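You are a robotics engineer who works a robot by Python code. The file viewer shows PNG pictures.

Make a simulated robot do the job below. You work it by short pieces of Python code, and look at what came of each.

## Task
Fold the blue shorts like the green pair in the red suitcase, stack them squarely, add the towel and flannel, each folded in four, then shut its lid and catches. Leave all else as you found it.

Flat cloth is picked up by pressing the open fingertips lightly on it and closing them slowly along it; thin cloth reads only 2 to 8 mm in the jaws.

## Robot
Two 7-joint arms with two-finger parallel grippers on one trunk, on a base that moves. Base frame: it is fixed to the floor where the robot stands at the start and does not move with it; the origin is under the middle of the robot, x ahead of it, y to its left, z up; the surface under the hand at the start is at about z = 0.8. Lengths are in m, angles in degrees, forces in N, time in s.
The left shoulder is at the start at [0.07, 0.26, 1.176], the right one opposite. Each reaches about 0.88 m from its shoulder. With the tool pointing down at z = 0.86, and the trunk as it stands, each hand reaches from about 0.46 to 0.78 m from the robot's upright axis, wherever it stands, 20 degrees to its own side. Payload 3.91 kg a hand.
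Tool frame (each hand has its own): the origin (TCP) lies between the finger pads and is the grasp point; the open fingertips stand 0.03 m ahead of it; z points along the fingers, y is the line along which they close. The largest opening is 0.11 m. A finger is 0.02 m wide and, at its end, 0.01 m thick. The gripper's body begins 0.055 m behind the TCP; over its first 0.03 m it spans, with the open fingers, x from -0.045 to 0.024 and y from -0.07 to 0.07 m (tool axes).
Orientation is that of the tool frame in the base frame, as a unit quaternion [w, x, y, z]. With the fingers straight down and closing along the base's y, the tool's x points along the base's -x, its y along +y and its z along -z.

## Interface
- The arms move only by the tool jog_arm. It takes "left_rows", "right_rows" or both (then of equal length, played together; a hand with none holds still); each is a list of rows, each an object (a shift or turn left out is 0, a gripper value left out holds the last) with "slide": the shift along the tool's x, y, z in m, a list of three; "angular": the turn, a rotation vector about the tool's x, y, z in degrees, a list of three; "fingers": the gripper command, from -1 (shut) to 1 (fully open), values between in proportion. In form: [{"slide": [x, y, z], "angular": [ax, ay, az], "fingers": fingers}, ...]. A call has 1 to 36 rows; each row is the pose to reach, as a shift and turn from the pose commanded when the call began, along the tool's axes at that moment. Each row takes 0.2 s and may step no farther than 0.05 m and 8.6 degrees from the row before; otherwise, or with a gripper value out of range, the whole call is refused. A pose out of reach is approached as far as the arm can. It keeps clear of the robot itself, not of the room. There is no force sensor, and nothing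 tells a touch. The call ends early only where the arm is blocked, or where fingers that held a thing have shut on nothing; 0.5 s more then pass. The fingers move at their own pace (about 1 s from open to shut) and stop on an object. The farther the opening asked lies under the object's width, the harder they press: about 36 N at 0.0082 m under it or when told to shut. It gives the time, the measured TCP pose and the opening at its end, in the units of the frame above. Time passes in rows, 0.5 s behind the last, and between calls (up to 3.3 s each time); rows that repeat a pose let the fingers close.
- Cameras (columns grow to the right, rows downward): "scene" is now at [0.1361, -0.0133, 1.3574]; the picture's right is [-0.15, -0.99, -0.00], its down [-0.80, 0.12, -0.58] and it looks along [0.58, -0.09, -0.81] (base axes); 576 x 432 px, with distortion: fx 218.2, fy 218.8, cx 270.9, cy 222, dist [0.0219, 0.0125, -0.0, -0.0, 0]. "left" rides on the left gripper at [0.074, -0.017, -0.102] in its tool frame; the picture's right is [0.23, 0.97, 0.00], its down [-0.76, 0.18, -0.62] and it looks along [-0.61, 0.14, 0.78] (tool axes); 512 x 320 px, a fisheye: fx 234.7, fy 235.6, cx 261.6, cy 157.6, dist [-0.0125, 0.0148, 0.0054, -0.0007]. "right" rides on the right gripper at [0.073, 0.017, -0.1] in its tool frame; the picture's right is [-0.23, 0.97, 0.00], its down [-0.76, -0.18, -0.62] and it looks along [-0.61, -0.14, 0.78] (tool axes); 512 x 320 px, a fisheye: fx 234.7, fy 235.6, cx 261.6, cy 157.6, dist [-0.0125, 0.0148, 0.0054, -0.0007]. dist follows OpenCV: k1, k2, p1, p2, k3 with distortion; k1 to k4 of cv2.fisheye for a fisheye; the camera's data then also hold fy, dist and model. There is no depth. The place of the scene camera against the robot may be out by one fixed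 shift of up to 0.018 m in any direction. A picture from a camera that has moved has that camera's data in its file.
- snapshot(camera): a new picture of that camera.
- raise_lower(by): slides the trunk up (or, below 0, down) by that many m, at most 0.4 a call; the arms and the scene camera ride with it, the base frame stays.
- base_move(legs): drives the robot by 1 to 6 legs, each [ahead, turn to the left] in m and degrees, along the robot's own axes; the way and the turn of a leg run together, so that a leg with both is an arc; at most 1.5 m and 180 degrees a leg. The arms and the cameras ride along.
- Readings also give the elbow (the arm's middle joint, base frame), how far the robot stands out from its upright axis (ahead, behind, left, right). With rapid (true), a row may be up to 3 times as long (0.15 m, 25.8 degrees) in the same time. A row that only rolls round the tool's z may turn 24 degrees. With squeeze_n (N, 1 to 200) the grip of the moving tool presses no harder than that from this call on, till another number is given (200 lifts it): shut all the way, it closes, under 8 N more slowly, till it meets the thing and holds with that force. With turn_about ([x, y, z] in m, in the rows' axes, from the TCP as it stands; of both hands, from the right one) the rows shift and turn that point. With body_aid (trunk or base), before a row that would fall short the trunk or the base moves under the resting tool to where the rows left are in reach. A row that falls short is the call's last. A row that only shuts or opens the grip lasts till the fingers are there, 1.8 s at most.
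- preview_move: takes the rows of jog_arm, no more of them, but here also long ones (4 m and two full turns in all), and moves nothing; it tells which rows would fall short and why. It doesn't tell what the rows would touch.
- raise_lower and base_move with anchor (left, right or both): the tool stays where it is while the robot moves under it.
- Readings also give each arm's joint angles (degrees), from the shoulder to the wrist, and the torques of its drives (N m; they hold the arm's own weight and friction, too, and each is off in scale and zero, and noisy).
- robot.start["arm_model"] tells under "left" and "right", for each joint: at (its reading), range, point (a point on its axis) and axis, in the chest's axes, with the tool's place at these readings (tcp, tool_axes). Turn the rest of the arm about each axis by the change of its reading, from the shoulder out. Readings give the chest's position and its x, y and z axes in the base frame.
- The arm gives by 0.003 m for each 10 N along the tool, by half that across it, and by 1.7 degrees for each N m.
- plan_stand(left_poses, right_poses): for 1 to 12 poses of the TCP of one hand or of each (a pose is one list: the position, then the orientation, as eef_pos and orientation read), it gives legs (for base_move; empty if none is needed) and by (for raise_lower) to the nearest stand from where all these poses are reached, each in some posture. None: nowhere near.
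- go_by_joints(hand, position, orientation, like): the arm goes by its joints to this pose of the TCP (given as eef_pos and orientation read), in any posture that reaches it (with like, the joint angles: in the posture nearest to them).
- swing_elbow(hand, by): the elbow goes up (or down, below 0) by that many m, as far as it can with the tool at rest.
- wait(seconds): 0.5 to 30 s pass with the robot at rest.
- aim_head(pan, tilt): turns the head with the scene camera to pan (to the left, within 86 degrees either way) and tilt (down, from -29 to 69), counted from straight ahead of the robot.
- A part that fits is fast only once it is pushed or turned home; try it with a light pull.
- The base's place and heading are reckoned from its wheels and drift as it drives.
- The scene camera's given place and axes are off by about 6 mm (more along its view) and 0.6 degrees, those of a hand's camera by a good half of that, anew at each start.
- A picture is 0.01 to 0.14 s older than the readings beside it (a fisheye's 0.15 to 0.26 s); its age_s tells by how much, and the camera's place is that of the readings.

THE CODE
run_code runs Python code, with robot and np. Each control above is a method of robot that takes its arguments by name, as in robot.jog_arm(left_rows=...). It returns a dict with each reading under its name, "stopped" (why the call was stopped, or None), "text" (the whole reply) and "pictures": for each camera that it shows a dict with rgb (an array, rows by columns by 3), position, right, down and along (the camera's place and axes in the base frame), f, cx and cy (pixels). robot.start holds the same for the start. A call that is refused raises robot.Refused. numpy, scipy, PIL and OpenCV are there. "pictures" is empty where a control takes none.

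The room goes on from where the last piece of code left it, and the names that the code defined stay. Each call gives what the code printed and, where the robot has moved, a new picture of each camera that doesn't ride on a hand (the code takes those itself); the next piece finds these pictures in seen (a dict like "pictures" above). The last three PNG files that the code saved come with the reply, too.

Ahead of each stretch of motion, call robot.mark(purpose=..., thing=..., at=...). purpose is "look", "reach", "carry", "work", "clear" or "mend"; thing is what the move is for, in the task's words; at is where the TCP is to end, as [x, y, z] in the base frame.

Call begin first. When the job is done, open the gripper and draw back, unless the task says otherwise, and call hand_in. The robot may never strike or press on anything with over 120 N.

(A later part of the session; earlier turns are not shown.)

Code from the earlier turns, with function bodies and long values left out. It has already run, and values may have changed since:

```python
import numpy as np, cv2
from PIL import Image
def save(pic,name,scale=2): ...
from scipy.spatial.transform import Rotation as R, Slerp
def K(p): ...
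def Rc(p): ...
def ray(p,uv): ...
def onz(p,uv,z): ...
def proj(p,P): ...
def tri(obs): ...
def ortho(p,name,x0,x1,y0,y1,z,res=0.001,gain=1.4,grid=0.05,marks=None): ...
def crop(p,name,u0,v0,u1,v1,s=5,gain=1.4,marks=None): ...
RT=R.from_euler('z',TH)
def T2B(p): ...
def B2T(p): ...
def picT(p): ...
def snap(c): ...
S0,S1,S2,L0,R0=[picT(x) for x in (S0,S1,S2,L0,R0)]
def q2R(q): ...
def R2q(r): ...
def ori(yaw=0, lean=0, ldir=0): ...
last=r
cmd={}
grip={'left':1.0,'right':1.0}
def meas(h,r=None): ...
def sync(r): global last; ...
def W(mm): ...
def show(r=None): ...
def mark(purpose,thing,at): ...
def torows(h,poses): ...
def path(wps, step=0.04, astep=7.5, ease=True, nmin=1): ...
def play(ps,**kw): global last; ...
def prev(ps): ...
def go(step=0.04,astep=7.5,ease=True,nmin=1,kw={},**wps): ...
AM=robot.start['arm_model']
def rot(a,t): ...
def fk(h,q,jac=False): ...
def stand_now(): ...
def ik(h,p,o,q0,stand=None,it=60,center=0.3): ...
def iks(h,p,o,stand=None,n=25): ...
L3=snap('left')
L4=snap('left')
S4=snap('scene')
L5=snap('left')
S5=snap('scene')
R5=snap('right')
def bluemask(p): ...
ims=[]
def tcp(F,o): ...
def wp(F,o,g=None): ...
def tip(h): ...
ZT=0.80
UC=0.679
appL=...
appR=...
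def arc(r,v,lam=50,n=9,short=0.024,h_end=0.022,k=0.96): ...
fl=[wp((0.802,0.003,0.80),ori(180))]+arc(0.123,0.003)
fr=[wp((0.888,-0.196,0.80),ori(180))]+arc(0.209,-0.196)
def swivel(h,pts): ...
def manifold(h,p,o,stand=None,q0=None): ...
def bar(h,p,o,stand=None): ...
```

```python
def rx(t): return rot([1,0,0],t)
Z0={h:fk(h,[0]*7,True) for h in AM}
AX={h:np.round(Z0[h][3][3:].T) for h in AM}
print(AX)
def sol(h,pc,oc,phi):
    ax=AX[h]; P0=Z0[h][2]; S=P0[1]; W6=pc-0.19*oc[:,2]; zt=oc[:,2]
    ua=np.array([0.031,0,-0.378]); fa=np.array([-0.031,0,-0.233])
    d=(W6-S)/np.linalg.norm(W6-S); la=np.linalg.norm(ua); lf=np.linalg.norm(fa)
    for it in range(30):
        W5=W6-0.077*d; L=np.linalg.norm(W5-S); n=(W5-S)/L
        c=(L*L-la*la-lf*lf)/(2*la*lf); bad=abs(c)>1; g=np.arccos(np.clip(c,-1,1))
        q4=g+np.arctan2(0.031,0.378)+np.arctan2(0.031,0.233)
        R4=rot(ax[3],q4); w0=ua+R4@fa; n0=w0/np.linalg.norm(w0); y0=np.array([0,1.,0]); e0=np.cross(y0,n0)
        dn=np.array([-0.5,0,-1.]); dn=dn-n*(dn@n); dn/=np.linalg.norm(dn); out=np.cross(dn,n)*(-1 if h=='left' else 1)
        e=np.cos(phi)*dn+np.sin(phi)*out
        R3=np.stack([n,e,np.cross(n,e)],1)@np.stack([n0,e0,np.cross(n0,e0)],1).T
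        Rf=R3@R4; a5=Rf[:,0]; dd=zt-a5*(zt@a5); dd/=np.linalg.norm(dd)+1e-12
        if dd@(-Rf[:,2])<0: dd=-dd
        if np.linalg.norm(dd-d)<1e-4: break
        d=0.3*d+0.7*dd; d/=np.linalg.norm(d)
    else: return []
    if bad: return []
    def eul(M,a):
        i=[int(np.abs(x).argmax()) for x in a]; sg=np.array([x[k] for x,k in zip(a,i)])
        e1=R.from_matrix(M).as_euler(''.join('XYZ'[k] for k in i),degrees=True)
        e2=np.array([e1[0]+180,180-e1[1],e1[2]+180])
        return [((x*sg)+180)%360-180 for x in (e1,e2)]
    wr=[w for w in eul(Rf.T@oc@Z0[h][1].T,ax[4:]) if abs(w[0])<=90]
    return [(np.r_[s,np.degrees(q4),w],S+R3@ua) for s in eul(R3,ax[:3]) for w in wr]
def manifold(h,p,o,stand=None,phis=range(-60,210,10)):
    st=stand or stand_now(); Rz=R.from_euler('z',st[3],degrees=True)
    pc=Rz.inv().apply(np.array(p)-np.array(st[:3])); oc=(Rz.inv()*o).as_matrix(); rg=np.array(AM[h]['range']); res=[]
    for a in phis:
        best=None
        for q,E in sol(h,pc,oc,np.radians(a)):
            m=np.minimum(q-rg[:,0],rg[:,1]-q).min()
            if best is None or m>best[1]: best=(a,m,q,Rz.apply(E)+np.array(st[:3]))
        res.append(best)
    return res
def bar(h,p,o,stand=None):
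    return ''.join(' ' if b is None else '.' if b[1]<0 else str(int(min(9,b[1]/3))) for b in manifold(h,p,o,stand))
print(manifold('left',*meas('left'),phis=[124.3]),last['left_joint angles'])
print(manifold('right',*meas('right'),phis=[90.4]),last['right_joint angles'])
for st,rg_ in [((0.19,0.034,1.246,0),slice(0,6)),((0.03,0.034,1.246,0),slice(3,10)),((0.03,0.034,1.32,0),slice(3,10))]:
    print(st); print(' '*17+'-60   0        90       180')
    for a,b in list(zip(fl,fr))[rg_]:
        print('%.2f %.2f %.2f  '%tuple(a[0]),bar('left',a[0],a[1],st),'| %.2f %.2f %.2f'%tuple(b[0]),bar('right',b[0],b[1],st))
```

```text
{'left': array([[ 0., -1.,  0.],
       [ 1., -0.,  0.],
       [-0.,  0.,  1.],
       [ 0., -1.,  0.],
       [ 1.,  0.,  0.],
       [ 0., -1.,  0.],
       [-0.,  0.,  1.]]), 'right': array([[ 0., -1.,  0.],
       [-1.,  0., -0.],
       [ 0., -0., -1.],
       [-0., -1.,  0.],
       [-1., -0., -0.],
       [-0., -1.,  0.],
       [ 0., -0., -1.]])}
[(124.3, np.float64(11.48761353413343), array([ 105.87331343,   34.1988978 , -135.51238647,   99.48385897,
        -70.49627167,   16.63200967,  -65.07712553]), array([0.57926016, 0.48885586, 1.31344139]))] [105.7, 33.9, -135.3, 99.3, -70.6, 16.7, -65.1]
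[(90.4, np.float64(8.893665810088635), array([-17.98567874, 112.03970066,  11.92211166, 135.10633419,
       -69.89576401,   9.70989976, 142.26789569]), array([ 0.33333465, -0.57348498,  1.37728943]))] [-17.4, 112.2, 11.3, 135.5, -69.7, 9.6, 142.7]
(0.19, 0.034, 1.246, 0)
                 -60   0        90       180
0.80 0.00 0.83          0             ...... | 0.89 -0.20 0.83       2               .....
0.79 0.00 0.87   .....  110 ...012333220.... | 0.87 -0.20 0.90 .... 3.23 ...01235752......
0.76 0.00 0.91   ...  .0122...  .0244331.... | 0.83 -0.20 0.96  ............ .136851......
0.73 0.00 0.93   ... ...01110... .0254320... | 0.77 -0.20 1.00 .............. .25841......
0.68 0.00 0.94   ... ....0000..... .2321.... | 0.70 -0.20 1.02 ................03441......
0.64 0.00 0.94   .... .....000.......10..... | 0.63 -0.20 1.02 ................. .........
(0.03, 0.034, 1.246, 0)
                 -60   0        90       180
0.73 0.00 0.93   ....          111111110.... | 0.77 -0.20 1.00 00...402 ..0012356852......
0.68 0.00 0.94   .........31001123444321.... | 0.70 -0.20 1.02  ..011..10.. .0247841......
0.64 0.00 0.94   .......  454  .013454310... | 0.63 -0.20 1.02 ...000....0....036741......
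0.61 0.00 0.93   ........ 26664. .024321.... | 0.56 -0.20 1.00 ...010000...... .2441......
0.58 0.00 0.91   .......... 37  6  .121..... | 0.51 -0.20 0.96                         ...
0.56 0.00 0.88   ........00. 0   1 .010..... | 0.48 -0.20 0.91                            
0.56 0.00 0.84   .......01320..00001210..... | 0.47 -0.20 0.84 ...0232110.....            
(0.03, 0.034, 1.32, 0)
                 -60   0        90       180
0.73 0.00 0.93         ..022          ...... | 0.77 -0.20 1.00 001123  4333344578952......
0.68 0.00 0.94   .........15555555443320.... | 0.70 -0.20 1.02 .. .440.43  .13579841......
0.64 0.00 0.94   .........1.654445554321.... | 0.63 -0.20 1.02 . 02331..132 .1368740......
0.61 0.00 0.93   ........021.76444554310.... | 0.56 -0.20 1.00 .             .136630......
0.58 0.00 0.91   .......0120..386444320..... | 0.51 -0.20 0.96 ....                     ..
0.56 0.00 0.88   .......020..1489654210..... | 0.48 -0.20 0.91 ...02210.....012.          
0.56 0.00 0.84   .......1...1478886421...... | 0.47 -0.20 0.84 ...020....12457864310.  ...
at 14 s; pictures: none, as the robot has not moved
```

```python
def eul(M,a):
    i=[int(np.abs(x).argmax()) for x in a]; sg=np.array([x[k] for x,k in zip(a,i)])
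    e1=R.from_matrix(M).as_euler(''.join('XYZ'[k] for k in i),degrees=True)
    e2=np.array([e1[0]+180,180-e1[1],e1[2]+180])
    return [((x*sg)+180)%360-180 for x in (e1,e2)]
import warnings; warnings.filterwarnings('ignore')
# sample the self-motion by the direction of the wrist link (a circle about the tool axis is not needed: use axis 6's angle)
def manifold2(h,p,o,stand=None,n=360):
    st=stand or stand_now(); Rz=R.from_euler('z',st[3],degrees=True)
    pc=Rz.inv().apply(np.array(p)-np.array(st[:3])); oc=(Rz.inv()*o).as_matrix(); rg=np.array(AM[h]['range'])
    ax=AX[h]; S=Z0[h][2][1]; zt=oc[:,2]; W6=pc-0.19*zt
    ua=np.array([0.031,0,-0.378]); fa=np.array([-0.031,0,-0.233]); la=np.linalg.norm(ua); lf=np.linalg.norm(fa)
    q7=np.radians(np.linspace(-172,172,n//3))[:,None]; q6=np.radians(np.linspace(-115,115,93))[None,:]
    Ot=oc@Z0[h][1].T
    def frames(q7,q6):
        return Ot@(R.from_rotvec(-q7.ravel()[:,None]*ax[6])*R.from_rotvec(-q6.ravel()[:,None]*ax[5])).as_matrix()
    def f(q7,q6):
        M=frames(q7,q6); a5=M[:,:,0]; d=-M[:,:,2]; W5=W6-0.077*d; w=W5-S; L=np.linalg.norm(w,axis=1)
        c=(L*L-la*la-lf*lf)/(2*la*lf); off=np.arctan2(0.031,0.378)+np.arctan2(0.031,0.233)
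        q4=np.arccos(np.clip(c,-1,1))+off
        Rq=R.from_rotvec(q4[:,None]*ax[3]); w0=Rq.inv().apply(ua)+fa
        return np.where(np.abs(c)>1,np.nan,(w*a5).sum(1)-w0[:,0]),q4,w,w0,M
    A,B=np.broadcast_arrays(q7,q6); F=f(A,B)[0].reshape(A.shape)
    i,j=np.where(F[:,:-1]*F[:,1:]<0); t=F[i,j]/(F[i,j]-F[i,j+1]); a=A[i,j]; b=B[i,j]+t*(B[i,j+1]-B[i,j])
    i,j=np.where(F[:-1]*F[1:]<0); t=F[i,j]/(F[i,j]-F[i+1,j]); a=np.r_[a,A[i,j]+t*(A[i+1,j]-A[i,j])]; b=np.r_[b,B[i,j]]
    if len(a)==0: return []
    _,q4,w,w0,M=f(a,b); wl=np.einsum('nij,ni->nj',M,w)
    th=np.arctan2(w0[:,2],w0[:,1])-np.arctan2(wl[:,2],wl[:,1]); th=(th+np.pi)%(2*np.pi)-np.pi; q5=th*ax[4][0]
    Rf=R.from_matrix(M)*R.from_rotvec(-q5[:,None]*ax[4]); R3=Rf*R.from_rotvec(-q4[:,None]*ax[3])
    e1=R3.as_euler('YXZ',degrees=True); sg=np.array([ax[0][1],ax[1][0],ax[2][2]]); E=S+R3.apply(ua)
    nn=w/np.linalg.norm(w,axis=1,keepdims=True); dn=np.array([-0.5,0,-1.]); dn=dn-nn*(nn@dn)[:,None]; dn/=np.linalg.norm(dn,axis=1,keepdims=True)
    out=np.cross(dn,nn)*(-1 if h=='left' else 1); sw=np.degrees(np.arctan2(((E-S)*out).sum(1),((E-S)*dn).sum(1))); sw=(sw+90)%360-90
    res=[]
    for e in (e1,np.c_[e1[:,0]+180,180-e1[:,1],e1[:,2]+180]):
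        Q=np.c_[(e*sg+180)%360-180,np.degrees(np.c_[q4,q5,b,a])]; m=np.minimum(Q-rg[:,0],rg[:,1]-Q).min(1)
        for k in np.where(m>0)[0]: res.append((sw[k],m[k],Q[k],Rz.apply(E[k])+np.array(st[:3])))
    return res
def bar(h,p,o,stand=None):
    res=manifold2(h,p,o,stand); s=''
    for a in range(-60,210,10):
        ms=[x[1] for x in res if abs(x[0]-a)<=5]; s+='.' if not ms else str(int(min(9,max(ms)/3)))
    return s
def best(h,p,o,sw=None,stand=None):
    res=manifold2(h,p,o,stand)
    if sw is not None: res=[x for x in res if abs(x[0]-sw)<=12]
    return max(res,key=lambda x:x[1]) if res else None
print(best('left',*meas('left'),sw=124),last['left_joint angles'])
def arc(r,v,lam=50,n=9,short=0.024,h_end=0.022,k=0.96,yaw=180,lam0=0):
    out=[]
    for t in np.linspace(0,1,n+1):
        th=np.pi*t; rr=r if th<np.pi/2 else r-short
        out.append(wp((UC+rr*np.cos(th)-0.004*np.sin(th),v,ZT+k*r*np.sin(th)+h_end*max(0,-np.cos(th))**2),ori(yaw,lam0+(lam-lam0)*min(1,t*1.25))))
    return out
def table(fl,fr,st):
    print(st); print(' '*17+'-60   0        90       180')
    for a,b in zip(fl,fr):
        print('%.2f %.2f %.2f  '%tuple(a[0]),bar('left',a[0],a[1],st),'| %5.2f %5.2f %.2f'%tuple(b[0]),bar('right',b[0],b[1],st))
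for yaw,st in [(0,(0.19,0.034,1.27,0)),(0,(0.19,0.034,1.40,0)),(0,(0.05,0.034,1.40,0)),(180,(0.19,0.034,1.246,0)),(180,(0.05,0.034,1.33,0))]:
    print('yaw',yaw); table(arc(0.123,0.003,40,7,yaw=yaw),arc(0.209,-0.196,40,7,yaw=yaw),st)
```

```text
(np.float64(124.36018835069342), np.float64(11.428678068013568), array([ 105.88812683,   34.16268572, -135.57132193,   99.49384775,
        -70.43062159,   16.64725315,  -65.04201681]), array([0.57935434, 0.48866917, 1.3135324 ])) [105.7, 33.9, -135.3, 99.3, -70.6, 16.7, -65.1]
yaw 0
(0.19, 0.034, 1.27, 0)
                 -60   0        90       180
0.80 0.00 0.83   .......11.................. |  0.89 -0.20 0.83 .....587...................
0.78 0.00 0.88   ......1111..001133331...... |  0.86 -0.20 0.92 ....23332....012468630.....
0.75 0.00 0.92   ......012211....110..010... |  0.80 -0.20 0.99 ...............036542......
0.69 0.00 0.94   .......00000.....0113320... |  0.71 -0.20 1.02 ...........................
0.64 0.00 0.94   .........0000......1210.... |  0.62 -0.20 1.02 ...........................
0.60 0.00 0.93   .........0000000........... |  0.54 -0.20 0.99 ...........................
0.57 0.00 0.89   .........0001111100........ |  0.49 -0.20 0.93 ...........................
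0.56 0.00 0.84   .........01223333221....... |  0.47 -0.20 0.84 ..0110000....000.0000......
yaw 0
(0.19, 0.034, 1.4, 0)
                 -60   0        90       180
0.80 0.00 0.83   ........................... |  0.89 -0.20 0.83 ...........................
0.78 0.00 0.88   .......02222............... |  0.86 -0.20 0.92 3333348999876667899730.....
0.75 0.00 0.92   ........445544455441....... |  0.80 -0.20 0.99 ....455553..023578753......
0.69 0.00 0.94   .........66..0121...010.... |  0.71 -0.20 1.02 ..02233332210.023320.......
0.64 0.00 0.94   .........47777..013320..... |  0.62 -0.20 1.02 ...........................
0.60 0.00 0.93   ......010..567775.010...... |  0.54 -0.20 0.99 ...11111111111111111.......
0.57 0.00 0.89   .....022310..57777......... |  0.49 -0.20 0.93 ....4......3...0...........
0.56 0.00 0.84   .....123454332388220....... |  0.47 -0.20 0.84 ..023579999998742.130......
yaw 0
(0.05, 0.034, 1.4, 0)
                 -60   0        90       180
0.80 0.00 0.83   ........................... |  0.89 -0.20 0.83 ...........................
0.78 0.00 0.88   ........................... |  0.86 -0.20 0.92 ...........................
0.75 0.00 0.92   ........................... |  0.80 -0.20 0.99 ....45787............0.....
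0.69 0.00 0.94   ........24444443332211..... |  0.71 -0.20 1.02 .....777..01235799952......
0.64 0.00 0.94   .......0146666666531....... |  0.62 -0.20 1.02 ...25666663..04676431......
0.60 0.00 0.93   .......024578887630..0..... |  0.54 -0.20 0.99 ......8888..13465421.......
0.57 0.00 0.89   ......0124568998741.10..... |  0.49 -0.20 0.93 ...134788888888888841......
0.56 0.00 0.84   ......02345678887640....... |  0.47 -0.20 0.84 ...136899999999999951......
yaw 180
(0.19, 0.034, 1.246, 0)
                 -60   0        90       180
0.80 0.00 0.83   .......111................. |  0.89 -0.20 0.83 ......87...................
0.78 0.00 0.88   ......01111....12333321.... |  0.86 -0.20 0.92 ...0111111....02367730.....
0.75 0.00 0.92   ......001100....01454321... |  0.80 -0.20 0.99 ...............136762......
0.69 0.00 0.94   ..................244310... |  0.71 -0.20 1.02 ................147.2......
0.64 0.00 0.94   ...................1210.... |  0.62 -0.20 1.02 ...........................
0.60 0.00 0.93   ........................... |  0.54 -0.20 0.99 ...........................
0.57 0.00 0.89   ...........00000........... |  0.49 -0.20 0.93 ...........................
0.56 0.00 0.84   .........00112221110....... |  0.47 -0.20 0.84 ...........................
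yaw 180
(0.05, 0.034, 1.33, 0)
                 -60   0        90       180
0.80 0.00 0.83   ........................... |  0.89 -0.20 0.83 ...........................
0.78 0.00 0.88   ........................... |  0.86 -0.20 0.92 ...........................
0.75 0.00 0.92   ........11................. |  0.80 -0.20 0.99 ...33489865.......8740.....
0.69 0.00 0.94   ........044444444443321.... |  0.71 -0.20 1.02 ...23311321..12478963......
0.64 0.00 0.94   ........055211234554421.... |  0.62 -0.20 1.02 ..01220..011..0258631......
0.60 0.00 0.93   ........011880123454320.... |  0.54 -0.20 0.99 ...1.210.........45.0......
0.57 0.00 0.89   .......0121.3943344321..... |  0.49 -0.20 0.93 ....0..255555540.1341......
0.56 0.00 0.84   .......11..37998765321..... |  0.47 -0.20 0.84 ...0320..025788888840......
at 14 s; pictures: none, as the robot has not moved
```

```python
table(arc(0.123,0.003,50,8,lam0=15)[:5],arc(0.209,-0.196,50,8,lam0=15)[:5],(0.19,0.034,1.246,0))
table(arc(0.123,0.003,50,8,lam0=15)[:5],arc(0.209,-0.196,50,8,lam0=15)[:5],(0.19,0.034,1.28,0))
table(arc(0.123,0.003,50,8,lam0=15)[2:],arc(0.209,-0.196,50,8,lam0=15)[2:],(0.03,0.034,1.28,0))
table(arc(0.123,0.003,50,8,lam0=15)[2:],arc(0.209,-0.196,50,8,lam0=15)[2:],(0.0,0.034,1.246,0))
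w=wp((0.76,-0.22,0.94),ori(180,15)); print(w[0],best('right',w[0],w[1],sw=115))
```

```text
(0.19, 0.034, 1.246, 0)
                 -60   0        90       180
0.79 0.00 0.83   ........334333344443320.... |  0.88 -0.20 0.83 0011249965444567899620.....
0.78 0.00 0.87   .......2332..0023554322.... |  0.86 -0.20 0.90 ....45345...1245799520.....
0.75 0.00 0.91   ......0234430...02454320... |  0.81 -0.20 0.97 ...0110.010...0358961......
0.71 0.00 0.93   .......11222210...033210... |  0.74 -0.20 1.01 ................15630......
0.66 0.00 0.94   ........00010000....10..... |  0.66 -0.20 1.02 ................0.000......
(0.19, 0.034, 1.28, 0)
                 -60   0        90       180
0.79 0.00 0.83   ........344444444333210.... |  0.88 -0.20 0.83 0112345998776778999730.....
0.78 0.00 0.87   ........442112234544321.... |  0.86 -0.20 0.90 ...0.777.001245689953......
0.75 0.00 0.91   .......245540..023544310... |  0.81 -0.20 0.97 ..02331.2220..2369942......
0.71 0.00 0.93   ......0233443320..14310.... |  0.74 -0.20 1.01 ...000.........02473.......
0.66 0.00 0.94   .......0122222210...11..... |  0.66 -0.20 1.02 ...........0.0.10.011......
(0.03, 0.034, 1.28, 0)
                 -60   0        90       180
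0.75 0.00 0.91   ........12322.............. |  0.81 -0.20 0.97 2222345999877778999730.....
0.71 0.00 0.93   ........045555555444321.... |  0.74 -0.20 1.01 .....6666..1235789961......
0.66 0.00 0.94   .........16632334554421.... |  0.66 -0.20 1.02 ..12441.1332..2468952......
0.62 0.00 0.93   .........00880012344321.... |  0.58 -0.20 1.01 ...02310.......026621......
0.58 0.00 0.91   ........010.888.0123210.... |  0.52 -0.20 0.97 ...........................
0.56 0.00 0.88   .......023210.99012210..... |  0.48 -0.20 0.91 ...........................
0.56 0.00 0.84   ......0121..1489754310..... |  0.47 -0.20 0.84 ...0210.....01331.131......
(0.0, 0.034, 1.246, 0)
                 -60   0        90       180
0.75 0.00 0.91   ........01................. |  0.81 -0.20 0.97 ....455986.........441.....
0.71 0.00 0.93   .........44444444433221.... |  0.74 -0.20 1.01 ...0.767.001235689953......
0.66 0.00 0.94   .........155333455554320... |  0.66 -0.20 1.02 ..12331.1321..2579851......
0.62 0.00 0.93   .........067601134554310... |  0.58 -0.20 1.01 ...1220.....11.037852......
0.58 0.00 0.91   ........000.88.01234321.... |  0.52 -0.20 0.97 .......2.....1.............
0.56 0.00 0.88   ........021009900123310.... |  0.48 -0.20 0.91 ...........................
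0.56 0.00 0.84   .......0221.1698654321..... |  0.47 -0.20 0.84 ....2320....124553101......
[ 0.75223543 -0.22        0.96897777] (np.float64(117.13982489807273), np.float64(24.511879158382243), array([ 106.76579679,   32.46037047, -122.48812084,  106.10430848,
        -59.10208238,   -6.90175999,  -18.78991597]), array([ 0.58277107, -0.40676138,  1.3262039 ]))
at 14 s; pictures: none, as the robot has not moved
```

```python
def fkT(h,q,stand=None):
    st=stand or stand_now(); Rz=R.from_euler('z',st[3],degrees=True); P,O,pts=fk(h,q)
    return Rz.apply(P)+np.array(st[:3]),Rz*R.from_matrix(O),Rz.apply(pts)+np.array(st[:3])
def jpath(h,q1,n=9):
    q0=np.array(last[h+'_joint angles'])
    for t in np.linspace(0,1,n):
        P,O,pts=fkT(h,q0+(np.array(q1)-q0)*t); print(round(t,2),P.round(2),O.as_matrix()[:,2].round(2),'wrist',pts[5].round(2),'elbow',pts[3].round(2))
w=wp((0.76,-0.22,0.94),ori(180,15)); b=best('right',w[0],w[1],sw=115); jpath('right',b[2])
```

```text
0.0 [ 0.51 -0.43  1.04] [ 0.  0. -1.] wrist [ 0.51 -0.43  1.23] elbow [ 0.33 -0.57  1.38]
0.12 [ 0.51 -0.44  1.01] [ 0.06  0.14 -0.99] wrist [ 0.5  -0.47  1.19] elbow [ 0.29 -0.6   1.32]
0.25 [ 0.52 -0.42  0.97] [ 0.11  0.28 -0.95] wrist [ 0.5  -0.47  1.15] elbow [ 0.29 -0.6   1.26]
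0.38 [ 0.55 -0.37  0.93] [ 0.13  0.4  -0.91] wrist [ 0.53 -0.45  1.1 ] elbow [ 0.31 -0.6   1.2 ]
0.5 [ 0.58 -0.31  0.91] [ 0.1   0.47 -0.87] wrist [ 0.56 -0.4   1.08] elbow [ 0.37 -0.58  1.16]
0.62 [ 0.62 -0.25  0.9 ] [ 0.07  0.48 -0.88] wrist [ 0.61 -0.34  1.07] elbow [ 0.44 -0.55  1.15]
0.75 [ 0.66 -0.21  0.91] [ 0.06  0.4  -0.92] wrist [ 0.64 -0.29  1.08] elbow [ 0.51 -0.51  1.18]
0.88 [ 0.7  -0.2   0.93] [ 0.12  0.23 -0.97] wrist [ 0.68 -0.24  1.11] elbow [ 0.56 -0.46  1.24]
1.0 [ 0.75 -0.22  0.97] [ 0.26 -0.   -0.97] wrist [ 0.7  -0.22  1.15] elbow [ 0.58 -0.41  1.33]
at 14 s; pictures: none, as the robot has not moved
```

```python
def gbj(h,p,o,like=None):
    a=dict(hand=h,position=[float(x) for x in T2B(p)],orientation=R2q(RT*o))
    if like is not None: a['like']=[float(x) for x in like]
    r=robot.go_by_joints(**a); g=dict(cmd); sync(r)
    if not r['stopped']: cmd[h]=(np.array(p,float),o)
    return r
OG=ori(180,15)
mark('reach','blue shorts',tcp((0.890,-0.2215,0.83),OG))
w=wp((0.80,-0.22,0.91),OG); b=best('right',w[0],w[1],sw=115)
r=gbj('right',w[0],w[1],b[2]); show()
appL=[wp((0.68,0.37,0.935),ori(155,10,130),W(55)),wp((0.73,0.24,0.935),ori(170,8,30)),wp((0.78,0.10,0.90),OG),wp((0.804,0.0285,0.83),OG)]
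appR=[wp((0.81,-0.22,0.905),OG,W(90)),wp((0.84,-0.22,0.89),OG,W(55)),wp((0.87,-0.2215,0.865),OG),wp((0.890,-0.2215,0.83),OG)]
ps=path({'left':appL,'right':appR}); pr=prev(ps)
```

```text
left p [0.6499 0.4101 0.9248] err [0. 0. 0.] z [-0.29  0.19 -0.94] y [-0.56 -0.83  0.  ] w 0.0711 q [105.7, 33.9, -135.2, 99.4, -70.6, 16.5, -65.1] elb [0.58 0.49 1.31]
right p [ 0.7926 -0.2199  0.9386] err [ 0.4  0.1 -0.4] z [ 0.26  0.   -0.97] y [ 0. -1. -0.] w 0.1098 q [98.1, 31.5, -115.3, 94.0, -61.4, -7.7, -28.1] elb [ 0.6  -0.4   1.28]
base [0.19  0.034] -0.1 chest z 1.2457 t 18.1 stopped None
13 rows: every row is in reach
at 18 s; pictures: scene
```

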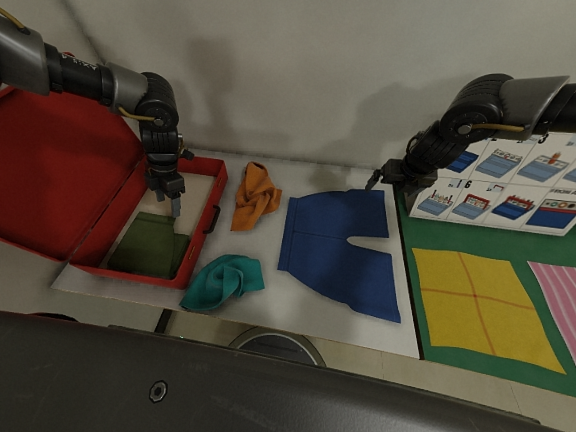

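```python
R6=snap('right')
r=play(ps); show()
L7=snap('left'); R7=snap('right')
def tips_uv(h,zdrop=None):
    p,o=meas(h); w=last[h+'_gripper_width']; P=[]
    for sy in (-1,1):
        for dx in (-0.01,0.01):
            for dy in (0,0.01): P.append(p+o.apply([dx,sy*(w/2+dy),0.03]))
    P=np.array(P)
    if zdrop is not None: P[:,2]=zdrop
    return P
crop(L7,'a.png',100,0,420,200,s=4,gain=1.5,marks=np.r_[tips_uv('left'),tips_uv('left',0.802)])
crop(R7,'b.png',100,0,420,200,s=4,gain=1.5,marks=np.r_[tips_uv('right'),tips_uv('right',0.802)])
ims=[]
for p,h,vv in ((L7,'left',0.03),(R7,'right',-0.22),(R6,'right',-0.22)):
    ortho(p,'t.png',0.70,0.95,vv-0.1,vv+0.1,0.802,res=0.0004,gain=1.5,marks=tips_uv(h)); ims.append(np.array(Image.open('t.png')))
import os; os.remove('t.png')
Image.fromarray(np.hstack([i[:620,:500] for i in ims])).save('c.png')
```

```text
left p [0.7952 0.0287 0.8593] err [-1.   0.2  0.3] z [ 0.26  0.   -0.97] y [-0. -1. -0.] w 0.0551 q [88.9, -8.5, -121.3, 64.5, -57.5, -2.7, -13.5] elb [0.63 0.21 1.22]
right p [ 0.8822 -0.2208  0.8585] err [-0.   0.7 -0.5] z [ 0.26  0.   -0.97] y [ 0. -1.  0.] w 0.0551 q [87.3, 19.2, -118.8, 59.1, -52.1, 2.1, -45.0] elb [ 0.63 -0.32  1.21]
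base [0.19  0.034] -0.1 chest z 1.2455 t 21.2 stopped None
at 21 s; pictures: scene, a.png, b.png, c.png
```

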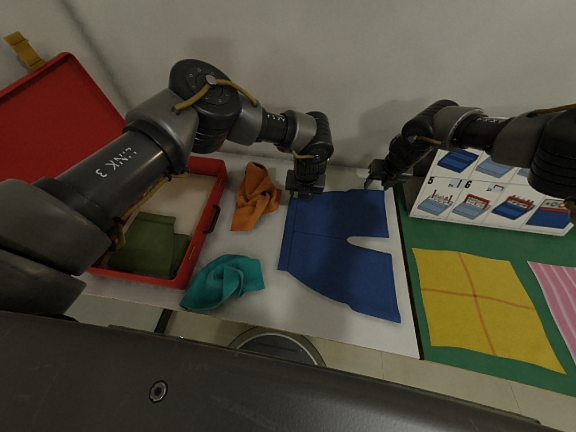

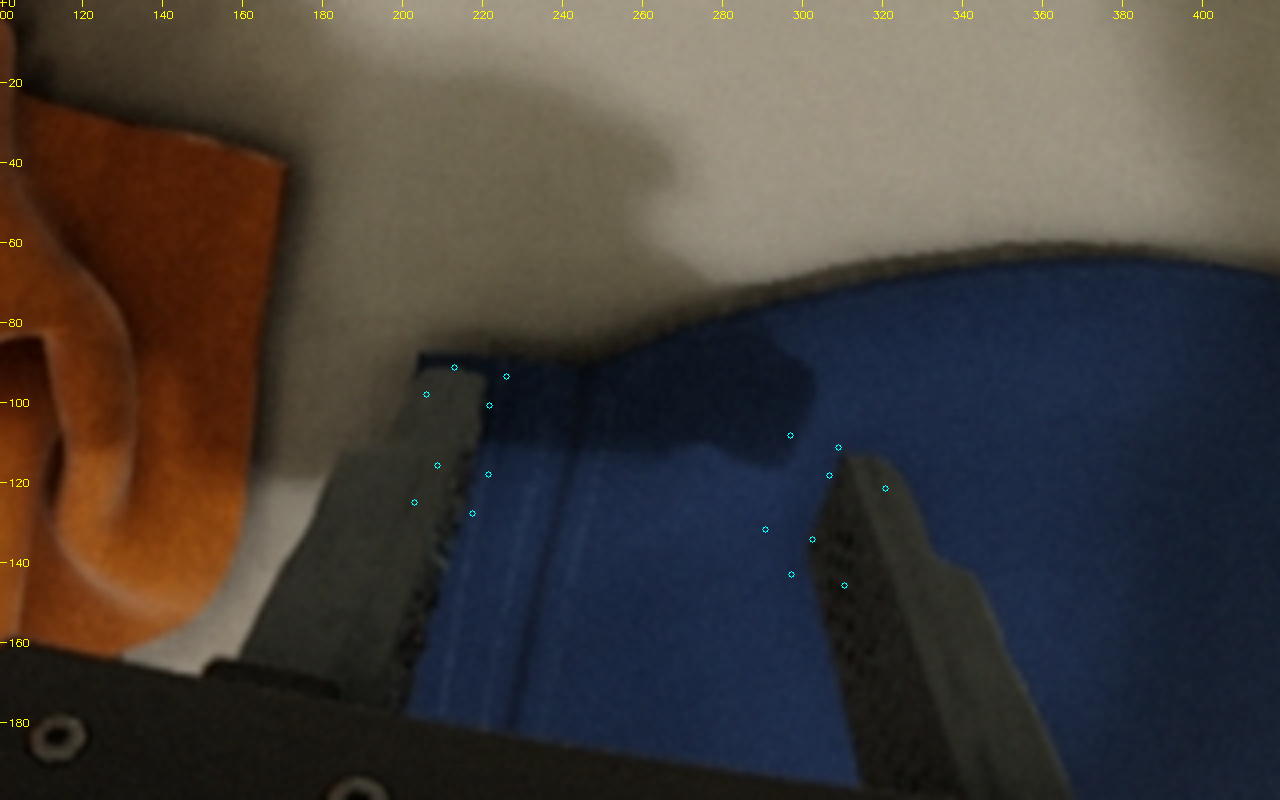

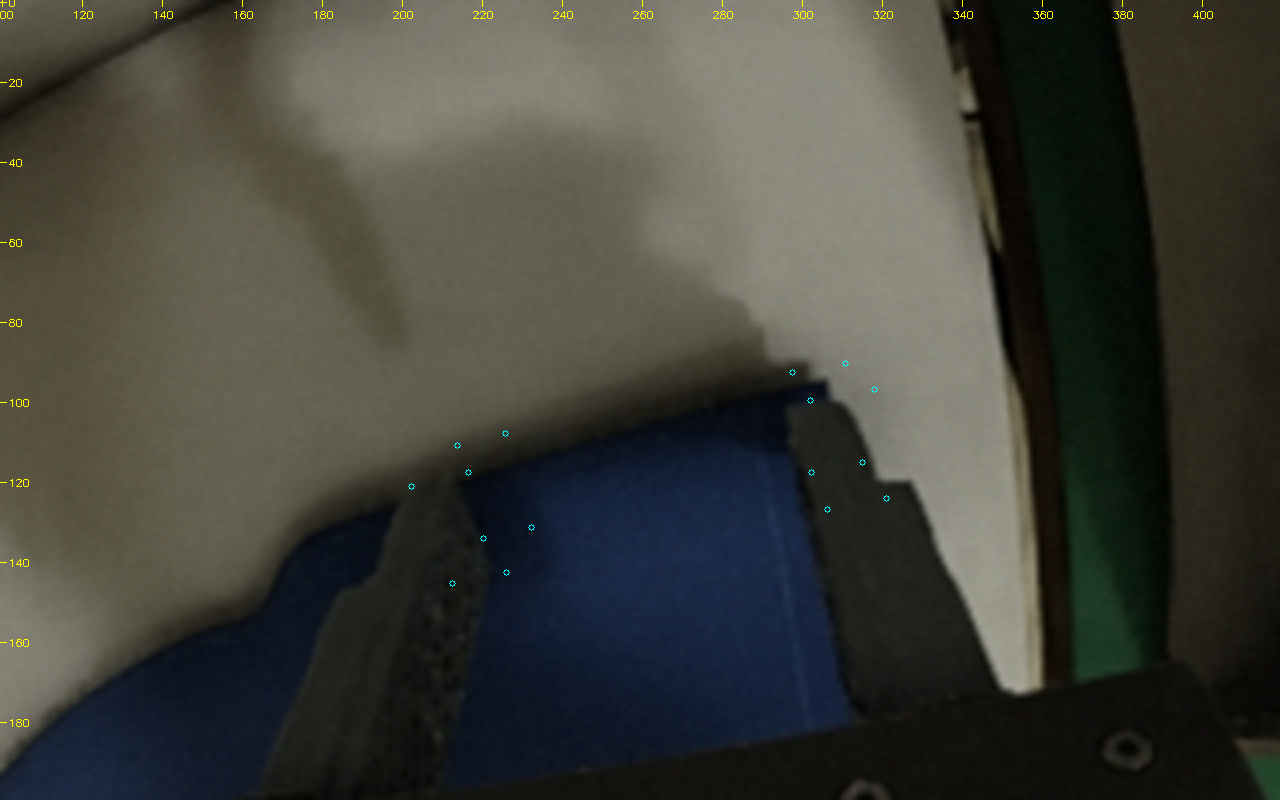

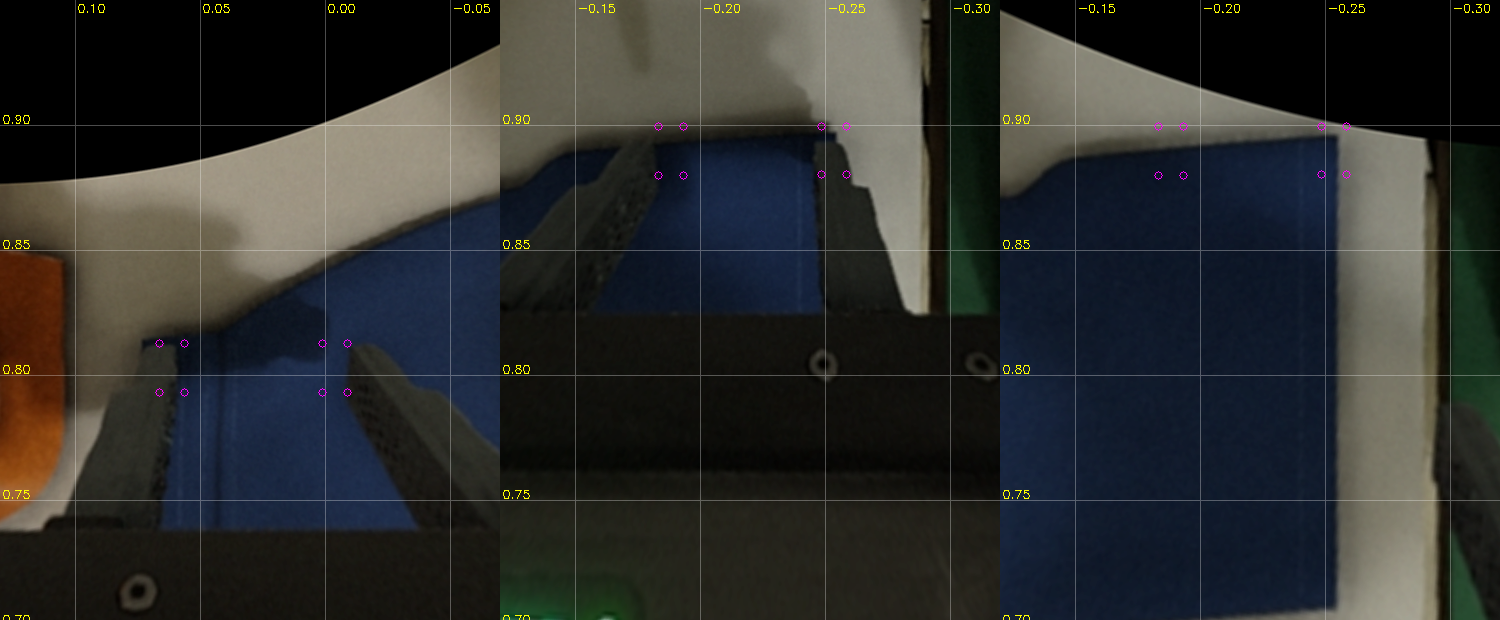

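```python
from scipy.optimize import least_squares
def sub(p,uv,w=4):
    g=cv2.cvtColor(p['rgb'],cv2.COLOR_RGB2GRAY).astype(np.float32)
    c=cv2.cornerSubPix(g,np.array([[uv]],np.float32),(w,w),(-1,-1),(3,40,0.01))[0,0]
    return c if np.linalg.norm(c-np.array(uv))<3.5 else np.array(uv,float)
PICS={'S':(S4,'scene'),'L3':(L3,'left'),'L4':(L4,'left'),'L5':(L5,'left'),'L7':(L7,'left'),'R5':(R5,'right'),'R6':(R6,'right'),'R7':(R7,'right')}
hem_in=proj(R6,[(0.706,-0.2545,0.802)])[0]; hem_out=proj(R6,[(0.896,-0.2545,0.802)])[0]
F={'on':{'L3':(375.3,112.6),'L4':(236,113.5),'L5':(448,8.5),'S':(229.8,230.2)},
 'tc':{'L3':(340.6,10),'L4':(393.5,42.3),'S':(264.3,287.8)},
 'gl':{'L3':(459,151),'L5':(137,79.5),'S':(139,211.3)},
 'gr':{'L3':(432,139.5),'L5':(243,37),'S':(175.3,216.8)},
 'or':{'L3':(284.2,171.5),'L7':(171,40.3),'S':(281.3,189.5)},
 'fw':{'L7':(204,87.5),'L3':(275.5,161),'S':tuple(sub(S4,proj(S4,[(0.817,0.071,0.803)])[0],3))},
 'nw':{'L3':(316,36.5),'S':(277,269),'R5':tuple(sub(R5,(508,52),3))},
 'fh':{'R7':(306,94.5),'R6':tuple(sub(R6,hem_out)),'S':tuple(sub(S4,proj(S4,[(0.907,-0.263,0.803)])[0],3))},
 'ih':{'R6':tuple(sub(R6,hem_in)),'L3':tuple(sub(L3,(128,90.5),3)),'S':tuple(sub(S4,(388.5,237.5),3))},
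 'ih2':{'R5':tuple(sub(R5,(375,114),3)),'L3':tuple(sub(L3,(127,63),3)),'S':tuple(sub(S4,(391,254),3))},
 'nh':{'R5':(372,1.5),'S':tuple(sub(S4,(400.5,323),3))},
 'yc':{'R5':(250,90),'S':(475.3,296),'L3':(50.5,20.5)},
 'y1':{'R5':tuple(sub(R5,(341,136),3)),'S':tuple(sub(S4,(412,248),3)),'L3':tuple(sub(L3,(102,77),3))}}
def corr(p,x):
    q=dict(p); M=Rc(p); q['position']=p['position']+M@x[:3]; M=M@R.from_rotvec(x[3:]).as_matrix()
    q['right'],q['down'],q['along']=M.T; return q
names=list(F); cams=['scene','left','right']
X0=np.array([tri([(PICS[k][0],uv) for k,uv in F[n].items()])[0] for n in names])
sig={'scene':np.r_[.008,.008,.01,[.008]*3],'left':np.r_[[.003]*3,[.005]*3],'right':np.r_[[.003]*3,[.005]*3]}
def res(x,pr=False):
    out=[]; C={c:x[6*i:6*i+6] for i,c in enumerate(cams)}; X=x[18:].reshape(-1,3)
    for c in cams: out+=list(C[c]/sig[c])
    for n,P in zip(names,X):
        for k,uv in F[n].items():
            e=proj(corr(PICS[k][0],C[PICS[k][1]]),[P])[0]-np.array(uv); out+=list(e/0.5)
            if pr and np.abs(e).max()>0.9: print(n,k,e.round(1))
    bl=[X[names.index(n),2] for n in ('fw','nw','fh','ih','ih2','nh')]
    out+=list((np.array(bl)-np.mean(bl))/0.0005)
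    return np.array(out)
s=least_squares(res,np.r_[np.zeros(18),X0.ravel()],loss='soft_l1'); res(s.x,True)
CAL={c:s.x[6*i:6*i+6] for i,c in enumerate(cams)}
for c in cams: print(c,(CAL[c][:3]*1000).round(1),np.degrees(CAL[c][3:]).round(2))
for n,P in zip(names,s.x[18:].reshape(-1,3)): print(n,P.round(4))
print(proj(corr(L7,CAL['left']),tips_uv('left')).round(1).tolist()); print(proj(corr(R7,CAL['right']),tips_uv('right')).round(1).tolist())
```

```text
scene [ 6.5 -0.1  2.1] [-0.05 -0.53  0.12]
left [-0.5  0.1  5. ] [-0.25  0.12 -0.08]
right [ 2.3  0.4 -7.1] [-0.01 -0.02 -0.21]
on [0.6472 0.2449 0.7991]
tc [0.4841 0.0964 0.8004]
gl [0.661  0.5663 0.8092]
gr [0.6588 0.4339 0.8092]
or [0.8432 0.1029 0.8022]
fw [0.813  0.0716 0.8065]
nw [0.5419 0.0699 0.8064]
fh [ 0.8987 -0.2575  0.8064]
ih [ 0.7071 -0.2577  0.8062]
ih2 [ 0.65   -0.2571  0.8063]
nh [ 0.4585 -0.259   0.8064]
yc [ 0.5684 -0.4637  0.7976]
y1 [ 0.685  -0.3234  0.8002]
[[216.5, 125.6], [201.4, 122.9], [220.8, 97.6], [204.6, 94.7], [298.7, 141.5], [312.4, 144.4], [308.6, 116.0], [323.0, 119.6]]
[[224.6, 142.5], [211.7, 145.1], [215.5, 118.7], [202.0, 121.9], [301.4, 127.7], [315.5, 125.1], [297.1, 101.6], [312.3, 99.0]]
at 21 s; pictures: none, as the robot has not moved
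```

```python
def snap(c): return corr(picT(robot.snapshot(camera=c)['pictures'][c]),CAL[c])
UC=0.678
def force(h,r0,r1):
    P,O,pts,J=fk(h,r1[h+'_joint angles'],True); d=np.array(r1[h+'_joint torques'])-np.array(r0[h+'_joint torques'])
    return np.linalg.lstsq(J[:3].T,-d,rcond=None)[0].round(1)
mark('reach','blue shorts',tcp((0.884,-0.217,0.803),OG))
r0=last
r=go(left=[wp((0.803,0.031,0.818),OG),wp((0.803,0.031,0.805),OG)],right=[wp((0.884,-0.217,0.818),OG),wp((0.884,-0.217,0.805),OG)],step=0.012); show()
print(force('left',r0,r),force('right',r0,r), tip('left'),tip('right'))
```

```text
left p [0.7949 0.0307 0.8351] err [-0.4 -0.3  1.1] z [ 0.26  0.   -0.97] y [-0. -1. -0.] w 0.0551 q [86.2, -9.0, -122.6, 62.1, -55.7, -3.7, -14.9] elb [0.63 0.21 1.2 ]
right p [ 0.8763 -0.2167  0.8346] err [0.1 0.3 0.6] z [ 0.26 -0.   -0.97] y [ 0. -1.  0.] w 0.0551 q [84.8, 18.6, -118.9, 58.4, -50.4, 0.6, -45.0] elb [ 0.63 -0.32  1.2 ]
base [0.19  0.034] -0.1 chest z 1.2455 t 22.4 stopped None
[ 0.3 -0.2  1.5] [-0.3 -0.3  2.1] [0.80267653 0.03072431 0.80613074] [ 0.8839865  -0.2167965   0.80560204]
at 22 s; pictures: scene
```

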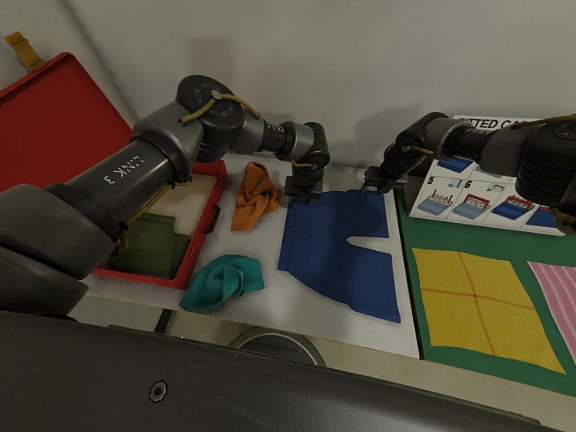

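```python
r=go(left=[wp((0.803,0.031,0.8028),OG)],right=[wp((0.884,-0.217,0.8028),OG)],ease=False); show()
print(force('left',r0,r),force('right',r0,r), tip('left'),tip('right'))
def hands(name='a.png',box=(110,20,410,200),s=3,gain=1.5):
    global PL,PR
    PL=snap('left'); PR=snap('right'); ims=[]
    for p in (PL,PR):
        crop(p,name,*box,s=s,gain=gain); ims.append(np.array(Image.open(name)))
    Image.fromarray(np.hstack(ims)).save(name)
hands()
```

```text
left p [0.7949 0.0307 0.8343] err [-0.4 -0.3  2.5] z [ 0.26  0.   -0.97] y [-0. -1. -0.] w 0.0551 q [86.0, -9.1, -122.7, 61.8, -55.6, -3.7, -15.0] elb [0.63 0.21 1.2 ]
right p [ 0.8764 -0.2169  0.8338] err [0.1 0.1 2. ] z [ 0.26  0.   -0.97] y [ 0. -1. -0.] w 0.0551 q [84.7, 18.6, -118.9, 58.1, -50.2, 0.6, -45.1] elb [ 0.63 -0.32  1.2 ]
base [0.19  0.034] -0.1 chest z 1.2456 t 23.0 stopped None
[ 1.  -0.5  3.2] [-0.4 -0.4  5.2] [0.80272293 0.03079335 0.80534336] [ 0.88410285 -0.21691469  0.80481431]
at 23 s; pictures: scene, a.png
```

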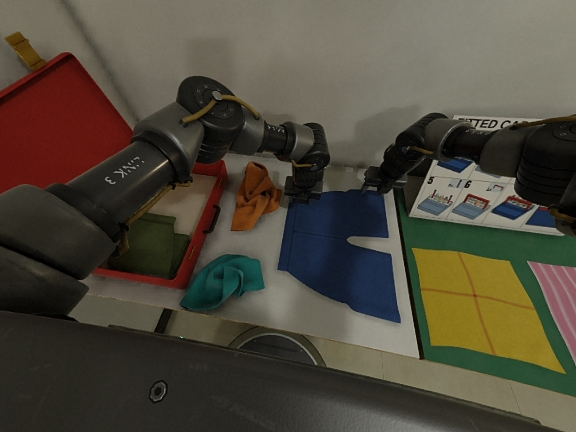

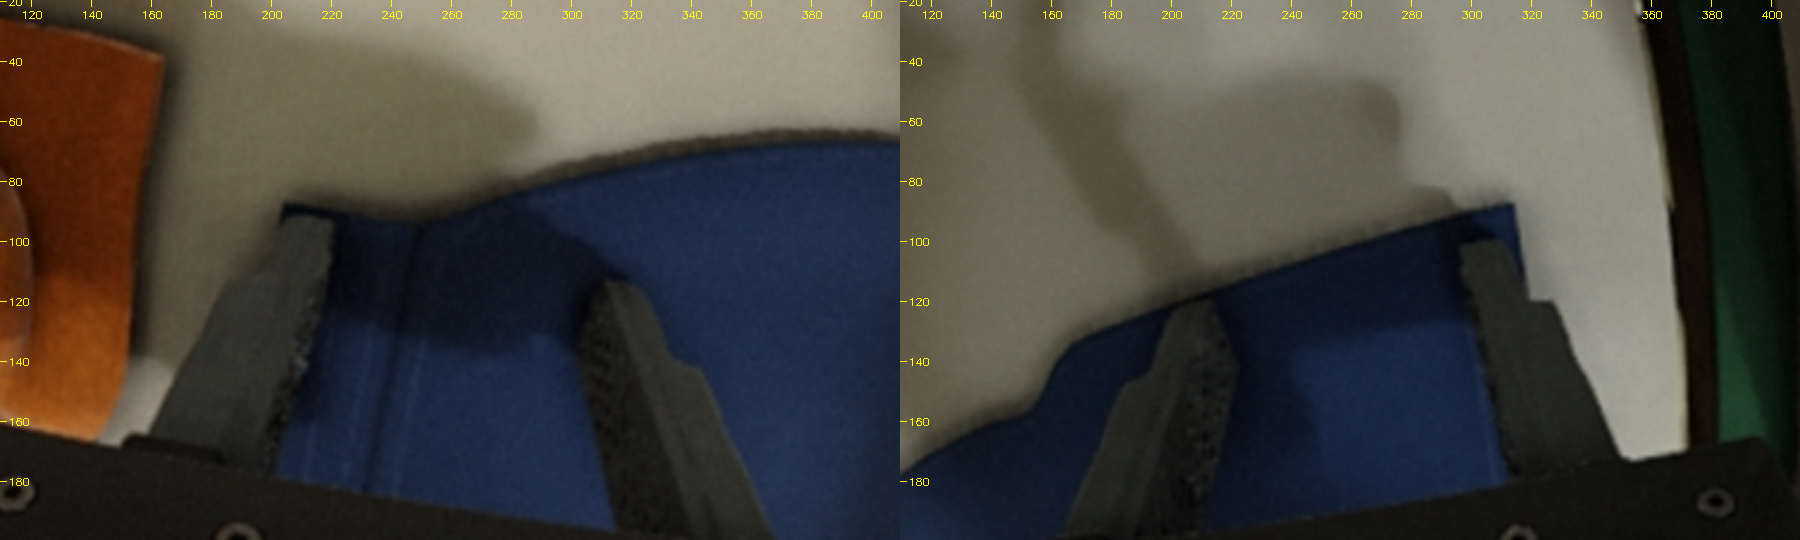

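```python
def pinch(shifts,n=8,hold=2):
    ps={}
    for h,d in shifts.items():
        p,o=cmd[h]; g=grip[h]
        ps[h]=[(p+np.array(d)*t,o,g+(-1-g)*t) for t in np.arange(1,n+1)/n]; ps[h]+=[ps[h][-1]]*hold
    return play(ps)
mark('reach','blue shorts',tcp((0.884,-0.194,0.803),OG))
r=pinch({'left':(0,-0.023,0),'right':(0,0.023,0)}); show(); hands()
```

```text
left p [0.7944 0.0084 0.8346] err [-0.9  0.4  2.8] z [ 0.26  0.   -0.96] y [-0.   -1.   -0.01] w 0.0087 q [84.4, -12.0, -119.9, 56.7, -58.3, -4.2, -17.3] elb [0.62 0.19 1.19]
right p [ 0.8761 -0.1947  0.8342] err [-0.2 -0.7  2.4] z [ 0.26  0.   -0.97] y [ 0. -1. -0.] w 0.0038 q [84.6, 16.5, -118.2, 58.0, -51.1, -0.2, -43.5] elb [ 0.63 -0.31  1.19]
base [0.19  0.034] -0.1 chest z 1.2438 t 25.0 stopped None
at 25 s; pictures: scene, a.png
```

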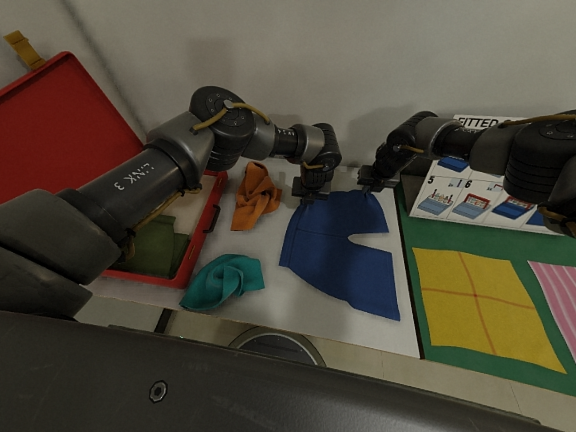

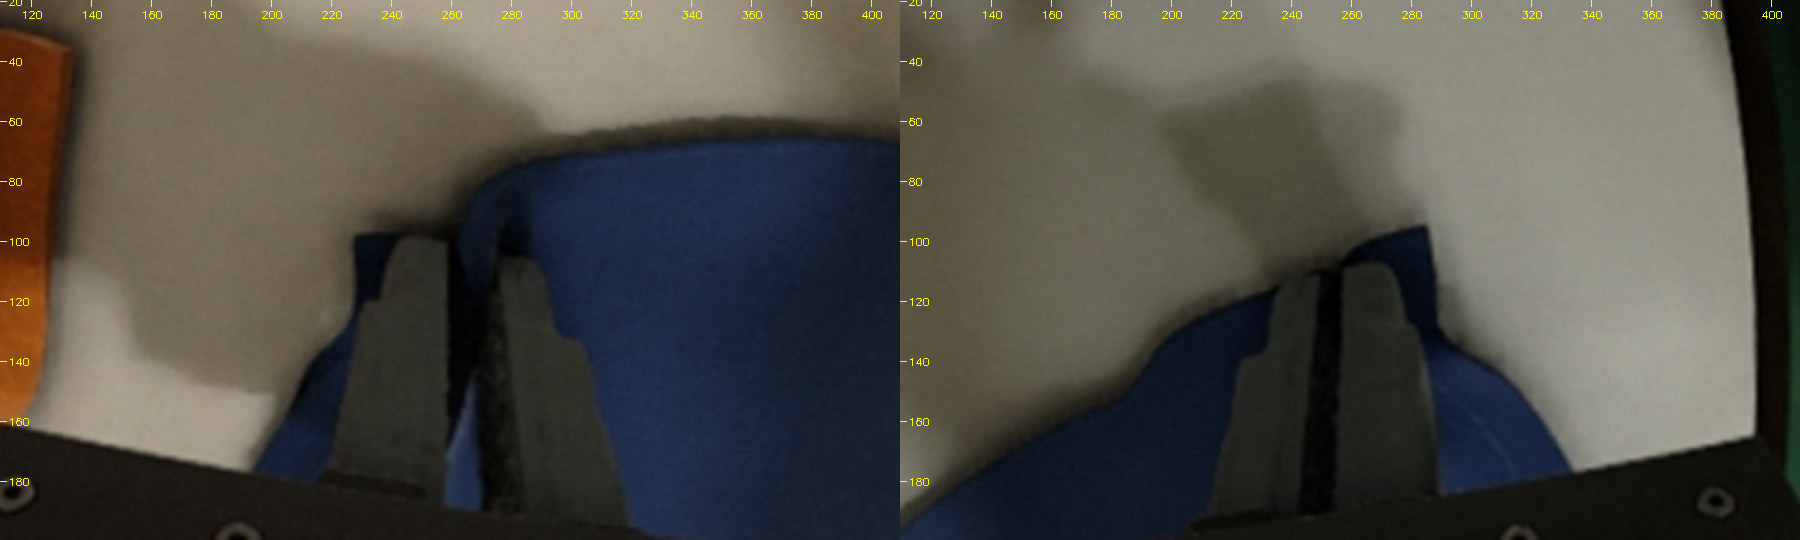

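```python
def so(name='o.png',box=(0.38,1.0,-0.4,0.65),z=0.805,res=0.001,marks=None,gain=1.5):
    global SS
    SS=snap('scene'); ortho(SS,name,*box,z,res=res,marks=marks,gain=gain); return SS
so('o0.png',(0.4,0.95,-0.35,0.15),res=0.0008)
def arcp(r,v,th,lam,k=0.95,short=0.02,h_end=0.02):
    t=np.radians(th); rr=r if th<90 else r-short
    return wp((UC+rr*np.cos(t)-0.004*np.sin(t),v,0.805+k*r*np.sin(t)+h_end*max(0,-np.cos(t))**2),ori(180,lam))
A=[(15,16),(35,19),(55,23),(75,27)]
ps=path({'left':[arcp(0.125,0.008,*a) for a in A],'right':[arcp(0.206,-0.194,*a) for a in A]},step=0.03); pr=prev(ps)
mark('work','blue shorts',ps['right'][-1][0])
if 'every row' in pr['text']:
    r=play(ps); show(); hands(box=(60,0,460,220),s=2); SS=snap('scene'); crop(SS,'b.png',230,100,440,340,s=4)
```

```text
10 rows: every row is in reach
left p [0.6928 0.0087 0.9464] err [-0.   0.7 -0. ] z [ 0.45 -0.   -0.89] y [-0. -1.  0.] w 0.0042 q [99.8, -9.2, -114.4, 100.8, -71.8, -20.8, 20.2] elb [0.63 0.21 1.3 ]
right p [ 0.7143 -0.1941  1.0207] err [ 0.5 -0.1 -0.1] z [ 0.45  0.   -0.89] y [-0. -1. -0.] w 0.0038 q [107.9, 34.6, -111.9, 124.9, -71.4, -21.4, -1.7] elb [ 0.58 -0.42  1.34]
base [0.19  0.034] -0.1 chest z 1.2454 t 27.5 stopped None
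at 28 s; pictures: scene, o0.png, a.png, b.png
```

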